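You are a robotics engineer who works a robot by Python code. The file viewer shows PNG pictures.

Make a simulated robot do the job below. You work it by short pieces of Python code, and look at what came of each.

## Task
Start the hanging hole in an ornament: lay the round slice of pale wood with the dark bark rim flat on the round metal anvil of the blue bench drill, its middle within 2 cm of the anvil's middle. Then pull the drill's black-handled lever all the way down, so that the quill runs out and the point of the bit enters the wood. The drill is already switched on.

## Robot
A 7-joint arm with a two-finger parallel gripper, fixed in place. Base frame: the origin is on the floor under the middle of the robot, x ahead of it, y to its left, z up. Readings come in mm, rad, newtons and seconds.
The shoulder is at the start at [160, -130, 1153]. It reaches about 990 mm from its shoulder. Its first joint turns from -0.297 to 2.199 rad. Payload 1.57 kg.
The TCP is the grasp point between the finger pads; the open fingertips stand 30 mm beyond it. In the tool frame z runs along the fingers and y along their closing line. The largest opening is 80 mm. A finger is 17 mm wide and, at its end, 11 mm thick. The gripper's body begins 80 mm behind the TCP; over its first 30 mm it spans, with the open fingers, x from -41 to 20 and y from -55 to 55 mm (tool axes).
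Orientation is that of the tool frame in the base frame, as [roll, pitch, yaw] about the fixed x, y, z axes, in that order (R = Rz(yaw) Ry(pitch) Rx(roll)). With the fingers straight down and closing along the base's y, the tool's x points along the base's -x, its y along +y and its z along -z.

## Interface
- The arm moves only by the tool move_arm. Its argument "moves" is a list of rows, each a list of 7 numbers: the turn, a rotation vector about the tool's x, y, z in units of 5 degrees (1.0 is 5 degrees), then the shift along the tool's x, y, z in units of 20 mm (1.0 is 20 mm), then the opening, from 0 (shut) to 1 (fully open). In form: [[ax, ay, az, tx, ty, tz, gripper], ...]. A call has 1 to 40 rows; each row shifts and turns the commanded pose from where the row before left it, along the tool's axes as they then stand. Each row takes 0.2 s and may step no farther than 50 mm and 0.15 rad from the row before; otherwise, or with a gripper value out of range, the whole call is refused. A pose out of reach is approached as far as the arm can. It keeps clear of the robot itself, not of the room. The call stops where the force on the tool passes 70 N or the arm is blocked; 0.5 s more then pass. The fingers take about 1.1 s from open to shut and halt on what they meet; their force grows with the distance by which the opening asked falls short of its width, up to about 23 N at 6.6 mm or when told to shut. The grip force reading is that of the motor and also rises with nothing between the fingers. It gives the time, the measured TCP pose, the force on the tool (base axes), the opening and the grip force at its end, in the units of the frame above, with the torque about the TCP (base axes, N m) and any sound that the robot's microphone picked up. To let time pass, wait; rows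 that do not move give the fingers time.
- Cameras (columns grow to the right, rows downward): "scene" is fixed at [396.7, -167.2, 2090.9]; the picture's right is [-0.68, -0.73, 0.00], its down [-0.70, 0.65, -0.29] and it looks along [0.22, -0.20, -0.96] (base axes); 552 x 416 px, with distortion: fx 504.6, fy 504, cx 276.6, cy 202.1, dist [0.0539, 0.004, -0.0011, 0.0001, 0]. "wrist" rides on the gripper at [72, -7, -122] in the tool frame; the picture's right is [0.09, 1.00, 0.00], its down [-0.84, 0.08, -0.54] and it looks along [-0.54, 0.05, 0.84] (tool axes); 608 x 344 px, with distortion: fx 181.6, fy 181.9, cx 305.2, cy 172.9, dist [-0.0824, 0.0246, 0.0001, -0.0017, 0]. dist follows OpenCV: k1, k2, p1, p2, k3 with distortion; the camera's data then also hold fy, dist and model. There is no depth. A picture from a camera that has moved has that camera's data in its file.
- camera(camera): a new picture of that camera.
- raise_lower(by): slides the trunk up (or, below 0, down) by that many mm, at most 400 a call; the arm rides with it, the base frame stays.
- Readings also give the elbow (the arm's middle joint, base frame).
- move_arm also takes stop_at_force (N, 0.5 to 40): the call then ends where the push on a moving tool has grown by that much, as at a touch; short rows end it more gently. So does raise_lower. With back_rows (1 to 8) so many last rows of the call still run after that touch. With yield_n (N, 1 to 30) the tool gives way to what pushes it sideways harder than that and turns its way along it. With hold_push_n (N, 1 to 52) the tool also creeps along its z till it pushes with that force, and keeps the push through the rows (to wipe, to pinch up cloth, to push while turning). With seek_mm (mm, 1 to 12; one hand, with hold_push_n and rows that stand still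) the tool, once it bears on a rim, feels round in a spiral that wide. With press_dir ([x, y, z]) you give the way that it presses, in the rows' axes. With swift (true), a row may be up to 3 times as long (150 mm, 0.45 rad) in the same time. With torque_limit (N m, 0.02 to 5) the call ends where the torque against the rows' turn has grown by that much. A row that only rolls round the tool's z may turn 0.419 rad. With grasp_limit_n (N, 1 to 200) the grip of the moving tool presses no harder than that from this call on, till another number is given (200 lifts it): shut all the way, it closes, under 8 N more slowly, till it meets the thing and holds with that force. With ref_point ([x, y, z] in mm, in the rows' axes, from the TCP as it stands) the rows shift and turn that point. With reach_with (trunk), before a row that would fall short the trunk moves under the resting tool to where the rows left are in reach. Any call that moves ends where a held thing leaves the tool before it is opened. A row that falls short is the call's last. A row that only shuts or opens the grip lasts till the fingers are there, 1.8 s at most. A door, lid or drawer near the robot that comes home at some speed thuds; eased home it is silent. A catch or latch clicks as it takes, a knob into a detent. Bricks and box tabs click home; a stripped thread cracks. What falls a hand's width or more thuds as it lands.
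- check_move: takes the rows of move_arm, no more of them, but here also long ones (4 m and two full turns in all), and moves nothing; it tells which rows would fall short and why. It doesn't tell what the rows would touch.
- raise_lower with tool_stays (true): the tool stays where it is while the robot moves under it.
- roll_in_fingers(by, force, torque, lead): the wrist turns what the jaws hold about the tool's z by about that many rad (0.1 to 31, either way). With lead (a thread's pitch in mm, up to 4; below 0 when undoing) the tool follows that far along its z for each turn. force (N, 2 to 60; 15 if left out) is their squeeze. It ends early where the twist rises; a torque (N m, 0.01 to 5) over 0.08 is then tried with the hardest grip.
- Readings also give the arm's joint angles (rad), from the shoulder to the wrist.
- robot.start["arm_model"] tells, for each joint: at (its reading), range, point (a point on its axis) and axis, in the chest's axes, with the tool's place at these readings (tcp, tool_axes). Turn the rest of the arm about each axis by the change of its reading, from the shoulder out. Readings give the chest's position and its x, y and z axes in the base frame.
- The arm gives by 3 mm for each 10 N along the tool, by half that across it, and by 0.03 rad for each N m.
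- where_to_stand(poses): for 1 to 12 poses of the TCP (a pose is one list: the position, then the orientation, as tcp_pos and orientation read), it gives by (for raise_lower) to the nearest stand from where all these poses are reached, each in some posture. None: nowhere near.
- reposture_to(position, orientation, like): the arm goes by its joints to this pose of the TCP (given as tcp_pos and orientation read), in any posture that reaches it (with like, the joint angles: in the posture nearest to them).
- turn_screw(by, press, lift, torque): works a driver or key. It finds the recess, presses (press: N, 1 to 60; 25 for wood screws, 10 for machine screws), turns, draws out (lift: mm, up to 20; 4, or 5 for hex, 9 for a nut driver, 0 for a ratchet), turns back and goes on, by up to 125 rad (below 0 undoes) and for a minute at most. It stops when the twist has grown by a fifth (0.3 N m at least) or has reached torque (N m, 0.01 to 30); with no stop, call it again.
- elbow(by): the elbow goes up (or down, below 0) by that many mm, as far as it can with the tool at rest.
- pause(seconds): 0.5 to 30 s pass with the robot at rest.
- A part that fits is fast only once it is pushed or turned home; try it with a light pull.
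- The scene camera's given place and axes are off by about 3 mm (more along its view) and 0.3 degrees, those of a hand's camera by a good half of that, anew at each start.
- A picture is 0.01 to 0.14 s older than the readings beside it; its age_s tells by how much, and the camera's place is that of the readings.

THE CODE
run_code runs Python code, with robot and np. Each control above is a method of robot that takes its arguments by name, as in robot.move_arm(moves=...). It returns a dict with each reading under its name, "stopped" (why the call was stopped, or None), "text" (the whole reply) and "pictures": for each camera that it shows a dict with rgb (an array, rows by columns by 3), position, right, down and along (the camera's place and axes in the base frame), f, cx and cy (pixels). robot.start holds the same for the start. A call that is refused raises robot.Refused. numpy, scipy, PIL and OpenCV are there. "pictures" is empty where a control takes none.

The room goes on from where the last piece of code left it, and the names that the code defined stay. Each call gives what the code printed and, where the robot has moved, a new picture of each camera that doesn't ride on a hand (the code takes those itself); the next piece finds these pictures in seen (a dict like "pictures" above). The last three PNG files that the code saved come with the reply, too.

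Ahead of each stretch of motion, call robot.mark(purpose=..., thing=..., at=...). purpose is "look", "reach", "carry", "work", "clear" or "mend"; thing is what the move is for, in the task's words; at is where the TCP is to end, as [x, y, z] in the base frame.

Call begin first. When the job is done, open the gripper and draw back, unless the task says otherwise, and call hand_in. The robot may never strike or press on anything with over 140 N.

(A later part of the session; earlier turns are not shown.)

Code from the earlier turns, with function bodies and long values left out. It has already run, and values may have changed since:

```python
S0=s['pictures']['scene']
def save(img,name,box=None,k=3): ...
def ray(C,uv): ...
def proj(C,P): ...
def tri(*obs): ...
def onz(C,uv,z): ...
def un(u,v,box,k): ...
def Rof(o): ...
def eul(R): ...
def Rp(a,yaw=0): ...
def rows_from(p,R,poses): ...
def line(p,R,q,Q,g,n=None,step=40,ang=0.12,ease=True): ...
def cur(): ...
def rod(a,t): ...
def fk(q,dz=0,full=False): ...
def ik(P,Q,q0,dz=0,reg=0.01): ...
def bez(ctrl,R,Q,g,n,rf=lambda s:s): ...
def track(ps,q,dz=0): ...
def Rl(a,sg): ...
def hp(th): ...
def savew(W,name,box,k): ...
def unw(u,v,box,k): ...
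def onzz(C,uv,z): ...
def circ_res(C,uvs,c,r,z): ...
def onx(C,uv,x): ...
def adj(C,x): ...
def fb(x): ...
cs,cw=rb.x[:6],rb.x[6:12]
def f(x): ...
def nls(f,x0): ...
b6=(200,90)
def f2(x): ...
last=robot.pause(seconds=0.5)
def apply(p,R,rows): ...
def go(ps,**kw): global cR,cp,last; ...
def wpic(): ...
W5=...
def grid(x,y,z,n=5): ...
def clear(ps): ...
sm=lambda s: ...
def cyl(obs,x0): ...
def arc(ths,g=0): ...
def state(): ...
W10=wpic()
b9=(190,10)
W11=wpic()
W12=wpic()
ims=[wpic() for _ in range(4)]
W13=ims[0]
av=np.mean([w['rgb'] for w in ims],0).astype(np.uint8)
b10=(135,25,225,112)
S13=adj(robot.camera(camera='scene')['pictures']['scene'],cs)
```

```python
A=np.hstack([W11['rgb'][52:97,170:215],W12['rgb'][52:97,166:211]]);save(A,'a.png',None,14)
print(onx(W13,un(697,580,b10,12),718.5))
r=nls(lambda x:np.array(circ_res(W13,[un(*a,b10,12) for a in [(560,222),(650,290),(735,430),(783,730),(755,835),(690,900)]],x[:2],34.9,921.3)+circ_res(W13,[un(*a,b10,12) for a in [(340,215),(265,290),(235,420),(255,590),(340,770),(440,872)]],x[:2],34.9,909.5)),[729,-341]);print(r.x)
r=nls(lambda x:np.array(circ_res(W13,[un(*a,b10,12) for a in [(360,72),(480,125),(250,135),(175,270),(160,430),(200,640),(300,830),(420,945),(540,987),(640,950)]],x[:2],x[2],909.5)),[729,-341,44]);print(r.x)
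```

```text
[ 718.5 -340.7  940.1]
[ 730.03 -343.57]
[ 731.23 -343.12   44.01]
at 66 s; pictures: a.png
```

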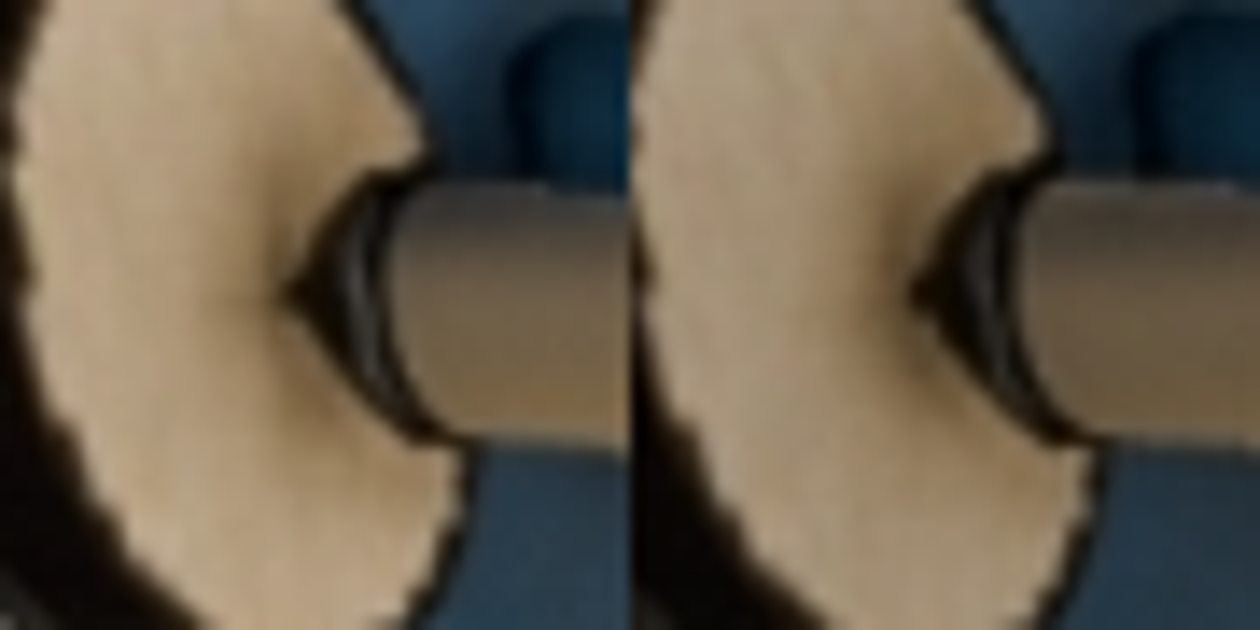

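```python
last=robot.pause(seconds=0.5);print(last['text']);state()
W14=wpic();A=np.hstack([W12['rgb'][52:97,166:211],W14['rgb'][52:97,166:211]]);save(A,'a.png',None,14)
print(W11['position'],W12['position'],W14['position'])
print(onx(W11,un(388,290,(170,52),14),718.5),onx(W12,un(1022-630,290,(166,52),14),718.5))
```

```text
t: 68.3
tcp_pos: [598.2, -385.3, 1091.2]
orientation: [1.636, 0.001, 1.568]
contact_force: [0.1, 0.3, 6.1]
mean force: [0.33, -0.1, 5.37]
moment: [0.05, -0.08, 0.03]
grip_width: 20.3
grip_force: 23.1
joint angles: [0.543, 0.653, -0.37, 2.445, 2.309, 1.62, -1.367]
elbow: [389.4, -284.0, 1450.4]
trunk travel left (down, up): [-729.0, 61.0]
chest position: [159.1, 0.9, 1153.7]
chest axes: [[1.0, 0.0, -0.0003], [0.0, 1.0, 0.0001], [0.0003, -0.0001, 1.0]]
theta 83.1 radius 172.0  F resist 5.4 radial 0.3 side -0.1
[ 476.66 -314.14 1099.94] [ 477.57 -313.25 1096.04] [ 477.67 -313.25 1096.14]
[ 718.5 -340.1  943.1] [ 718.5 -339.8  941.7]
at 69 s; pictures: scene, a.png
```

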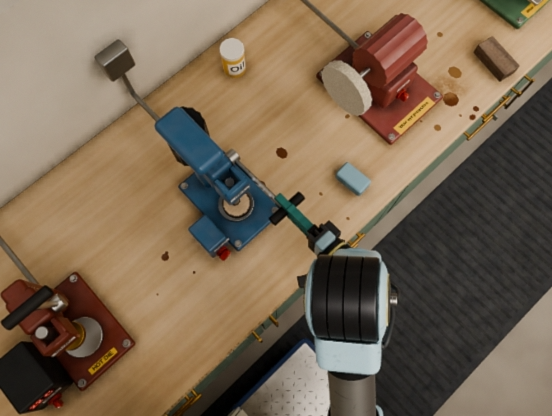

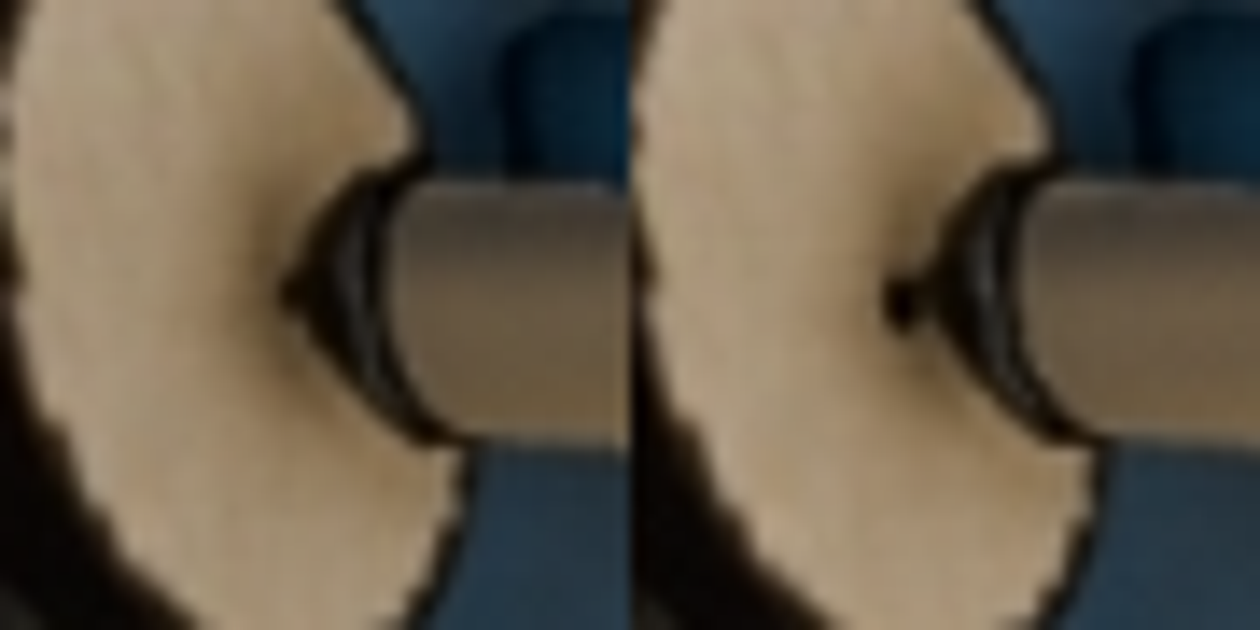

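```python
robot.mark(purpose='work',thing="drill's black-handled lever",at=hp(85).tolist())
cp,cR=cur();dn=np.array([-np.cos(np.radians(84)),0,-np.sin(np.radians(84))])
go([(cp+dn*d,cR,0) for d in (2,4,5.5,6.5,6.5,6.5,6.5,6.5,6.5)],stop_at_force=22);state()
W15=wpic();A=np.hstack([W14['rgb'][52:97,166:211],W15['rgb'][52:97,166:211]]);save(A,'a.png',None,14);print(W15['position'])
```

```text
t: 70.9
tcp_pos: [597.0, -385.6, 1090.7]
orientation: [1.632, 0.002, 1.569]
contact_force: [2.1, -1.7, 21.5]
mean force: [1.84, -1.05, 21.33]
moment: [0.17, 0.02, 0.02]
grip_width: 20.3
grip_force: 23.3
joint angles: [0.545, 0.661, -0.368, 2.443, 2.313, 1.628, -1.372]
elbow: [389.0, -284.7, 1449.8]
joints allow a turn about the tool's z of: [5.934, -2.094]
trunk travel left (down, up): [-729.0, 61.0]
chest position: [158.7, 1.1, 1153.8]
chest axes: [[1.0, 0.0, 0.0], [0.0, 1.0, -0.0001], [0.0, 0.0001, 1.0]]
cmd [ 597.52 -385.3  1084.74] [1.64 0.   1.57]
theta 83.3 radius 173.2  F resist 21.4 radial 0.7 side -1.1
[ 475.75 -312.85 1095.14]
at 71 s; pictures: scene, a.png
```

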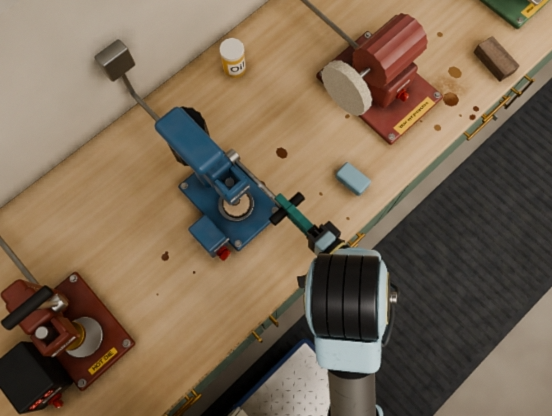

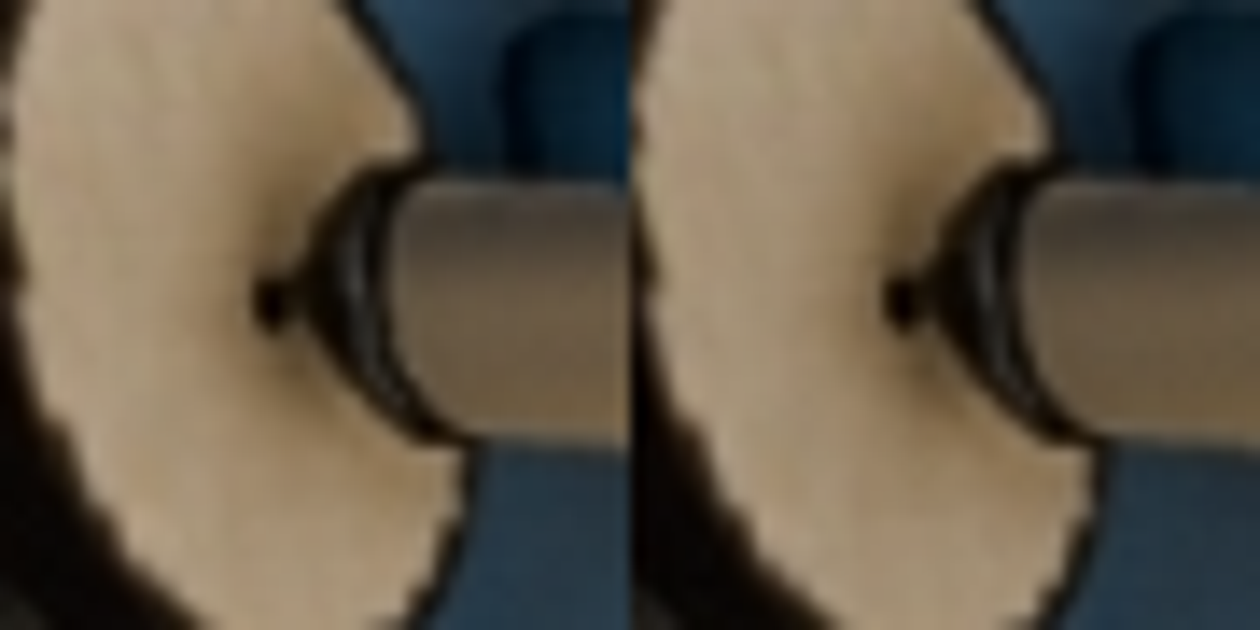

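```python
cp=cp+np.array([0.8,0,-1.5])
ps=[(hp(82.5),Rl(90-84,1),0)]+arc([79,73,66,59,52,45,38,31,24,18,13.5,11.3])
c=robot.check_move(moves=rows_from(cp,cR,ps));print(c['text'])
if 'every row' in c['text']:
    robot.mark(purpose='work',thing="drill's black-handled lever",at=hp(11.3).tolist())
    go(ps);state()
    if not last['stopped']:
        end=np.array([685,-386,1325.])
        ps=[(cp,cR,0.8)]+bez([cp,cp-60*cR[:,2],end],cR,Rl(62,1),1,6)
        robot.mark(purpose='clear',thing="drill's black-handled lever",at=end.tolist())
        go(ps)
W16=wpic();save(W16['rgb'],'a.png',None,2);save(W16['rgb'],'b.png',(180,15,330,125),7)
S16=robot.camera(camera='scene')['pictures']['scene'];save(np.hstack([S0['rgb'][100:280,145:300],S16['rgb'][100:280,145:300]]),'c.png',None,4)
```

```text
every row is in reach
t: 76.3
tcp_pos: [733.2, -386.7, 1239.1]
orientation: [2.944, 0.006, 1.571]
contact_force: [0.6, -5.7, 1.6]
moment: [-0.06, -0.02, -0.13]
grip_width: 20.3
grip_force: 23.7
joint angles: [0.086, 0.564, -0.606, 1.246, 0.433, 1.265, 0.88]
elbow: [398.3, -175.2, 1477.8]
joints allow a turn about the tool's z of: [2.443, -4.189]
trunk travel left (down, up): [-729.0, 61.0]
chest position: [161.0, -0.2, 1152.5]
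chest axes: [[1.0, 0.0, -0.0007], [0.0, 1.0, 0.0003], [0.0007, -0.0003, 1.0]]
cmd [ 735.63 -385.5  1237.5 ] [2.94 0.   1.57]
theta 12.0 radius 172.4  F resist 0.9 radial 1.4 side -5.7
t: 79.5
tcp_pos: [684.9, -387.7, 1326.2]
orientation: [2.657, 0.001, 1.57]
contact_force: [-0.1, -0.6, 0.1]
moment: [0.0, 0.03, -0.01]
grip_width: 79.4
grip_force: 0.1
joint angles: [0.089, 0.276, -0.593, 1.47, 0.494, 1.084, 0.78]
elbow: [296.9, -165.0, 1534.5]
joints allow a turn about the tool's z of: [2.269, -3.84]
trunk travel left (down, up): [-729.0, 61.0]
chest position: [160.8, 0.1, 1152.5]
chest axes: [[1.0, 0.0001, -0.0004], [-0.0001, 1.0, 0.0], [0.0004, 0.0, 1.0]]
cmd [ 685. -386. 1325.] [2.65 0.   1.57]
at 81 s; pictures: scene, a.png, b.png, c.png
```

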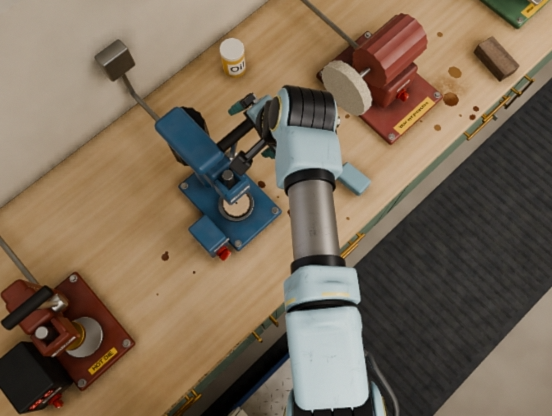

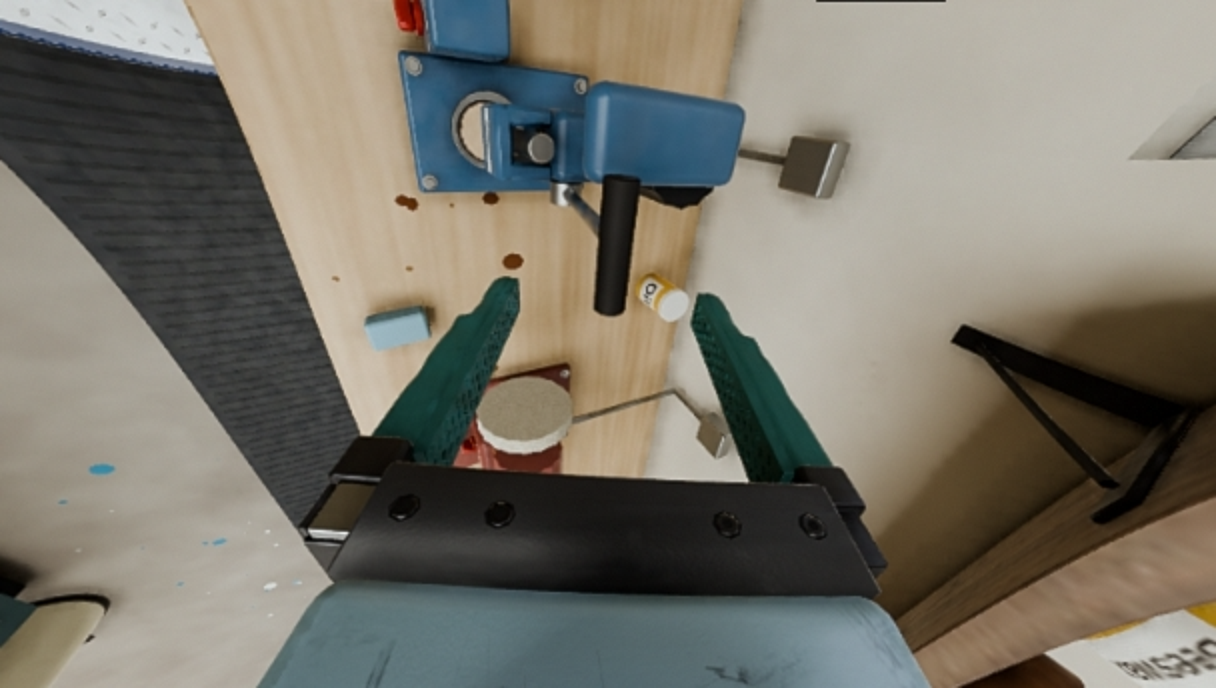

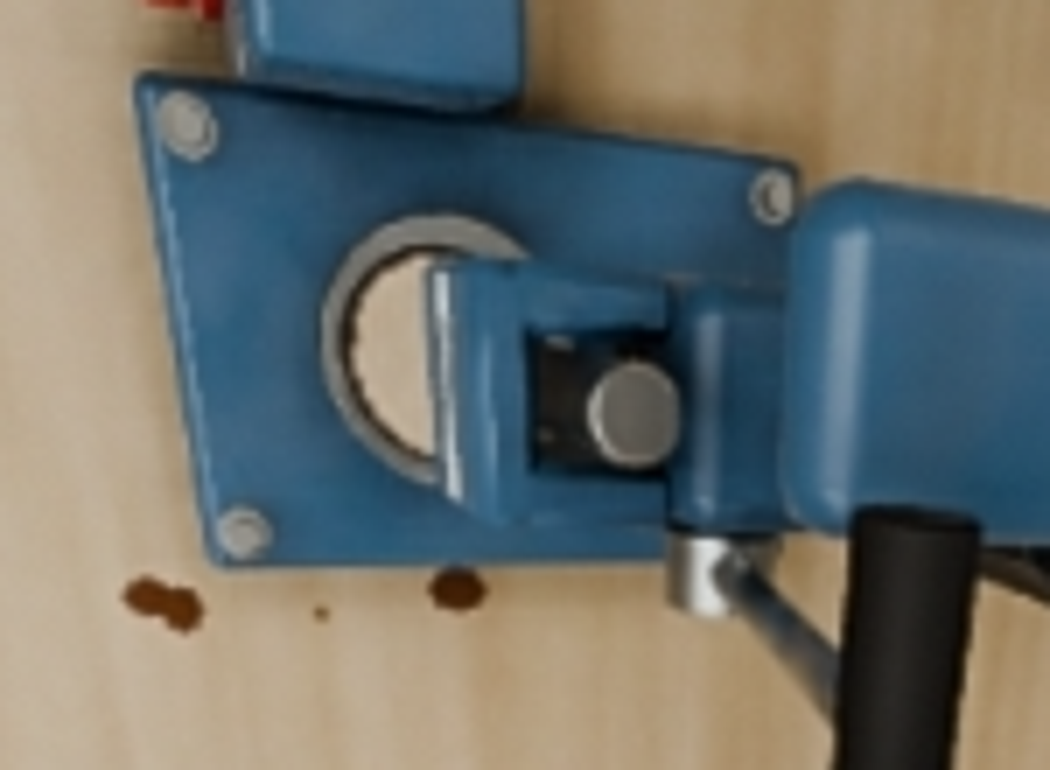

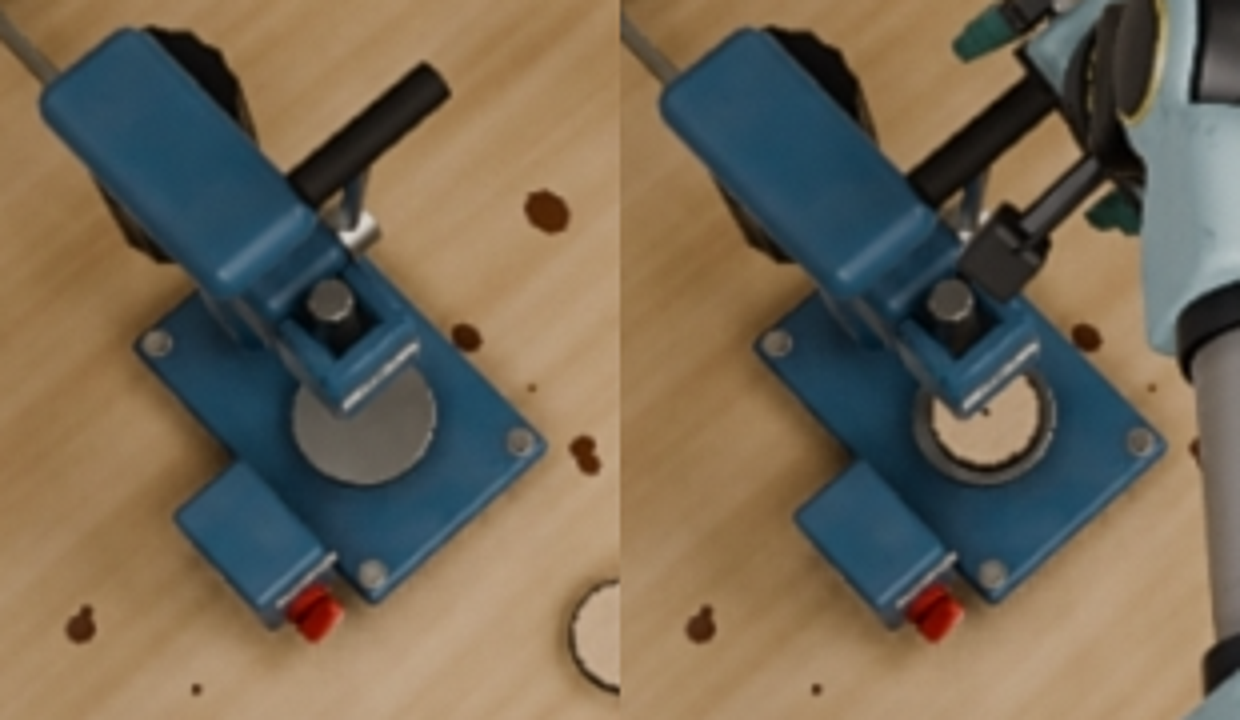

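Request:
hand_in()

```text
Handed in.
```

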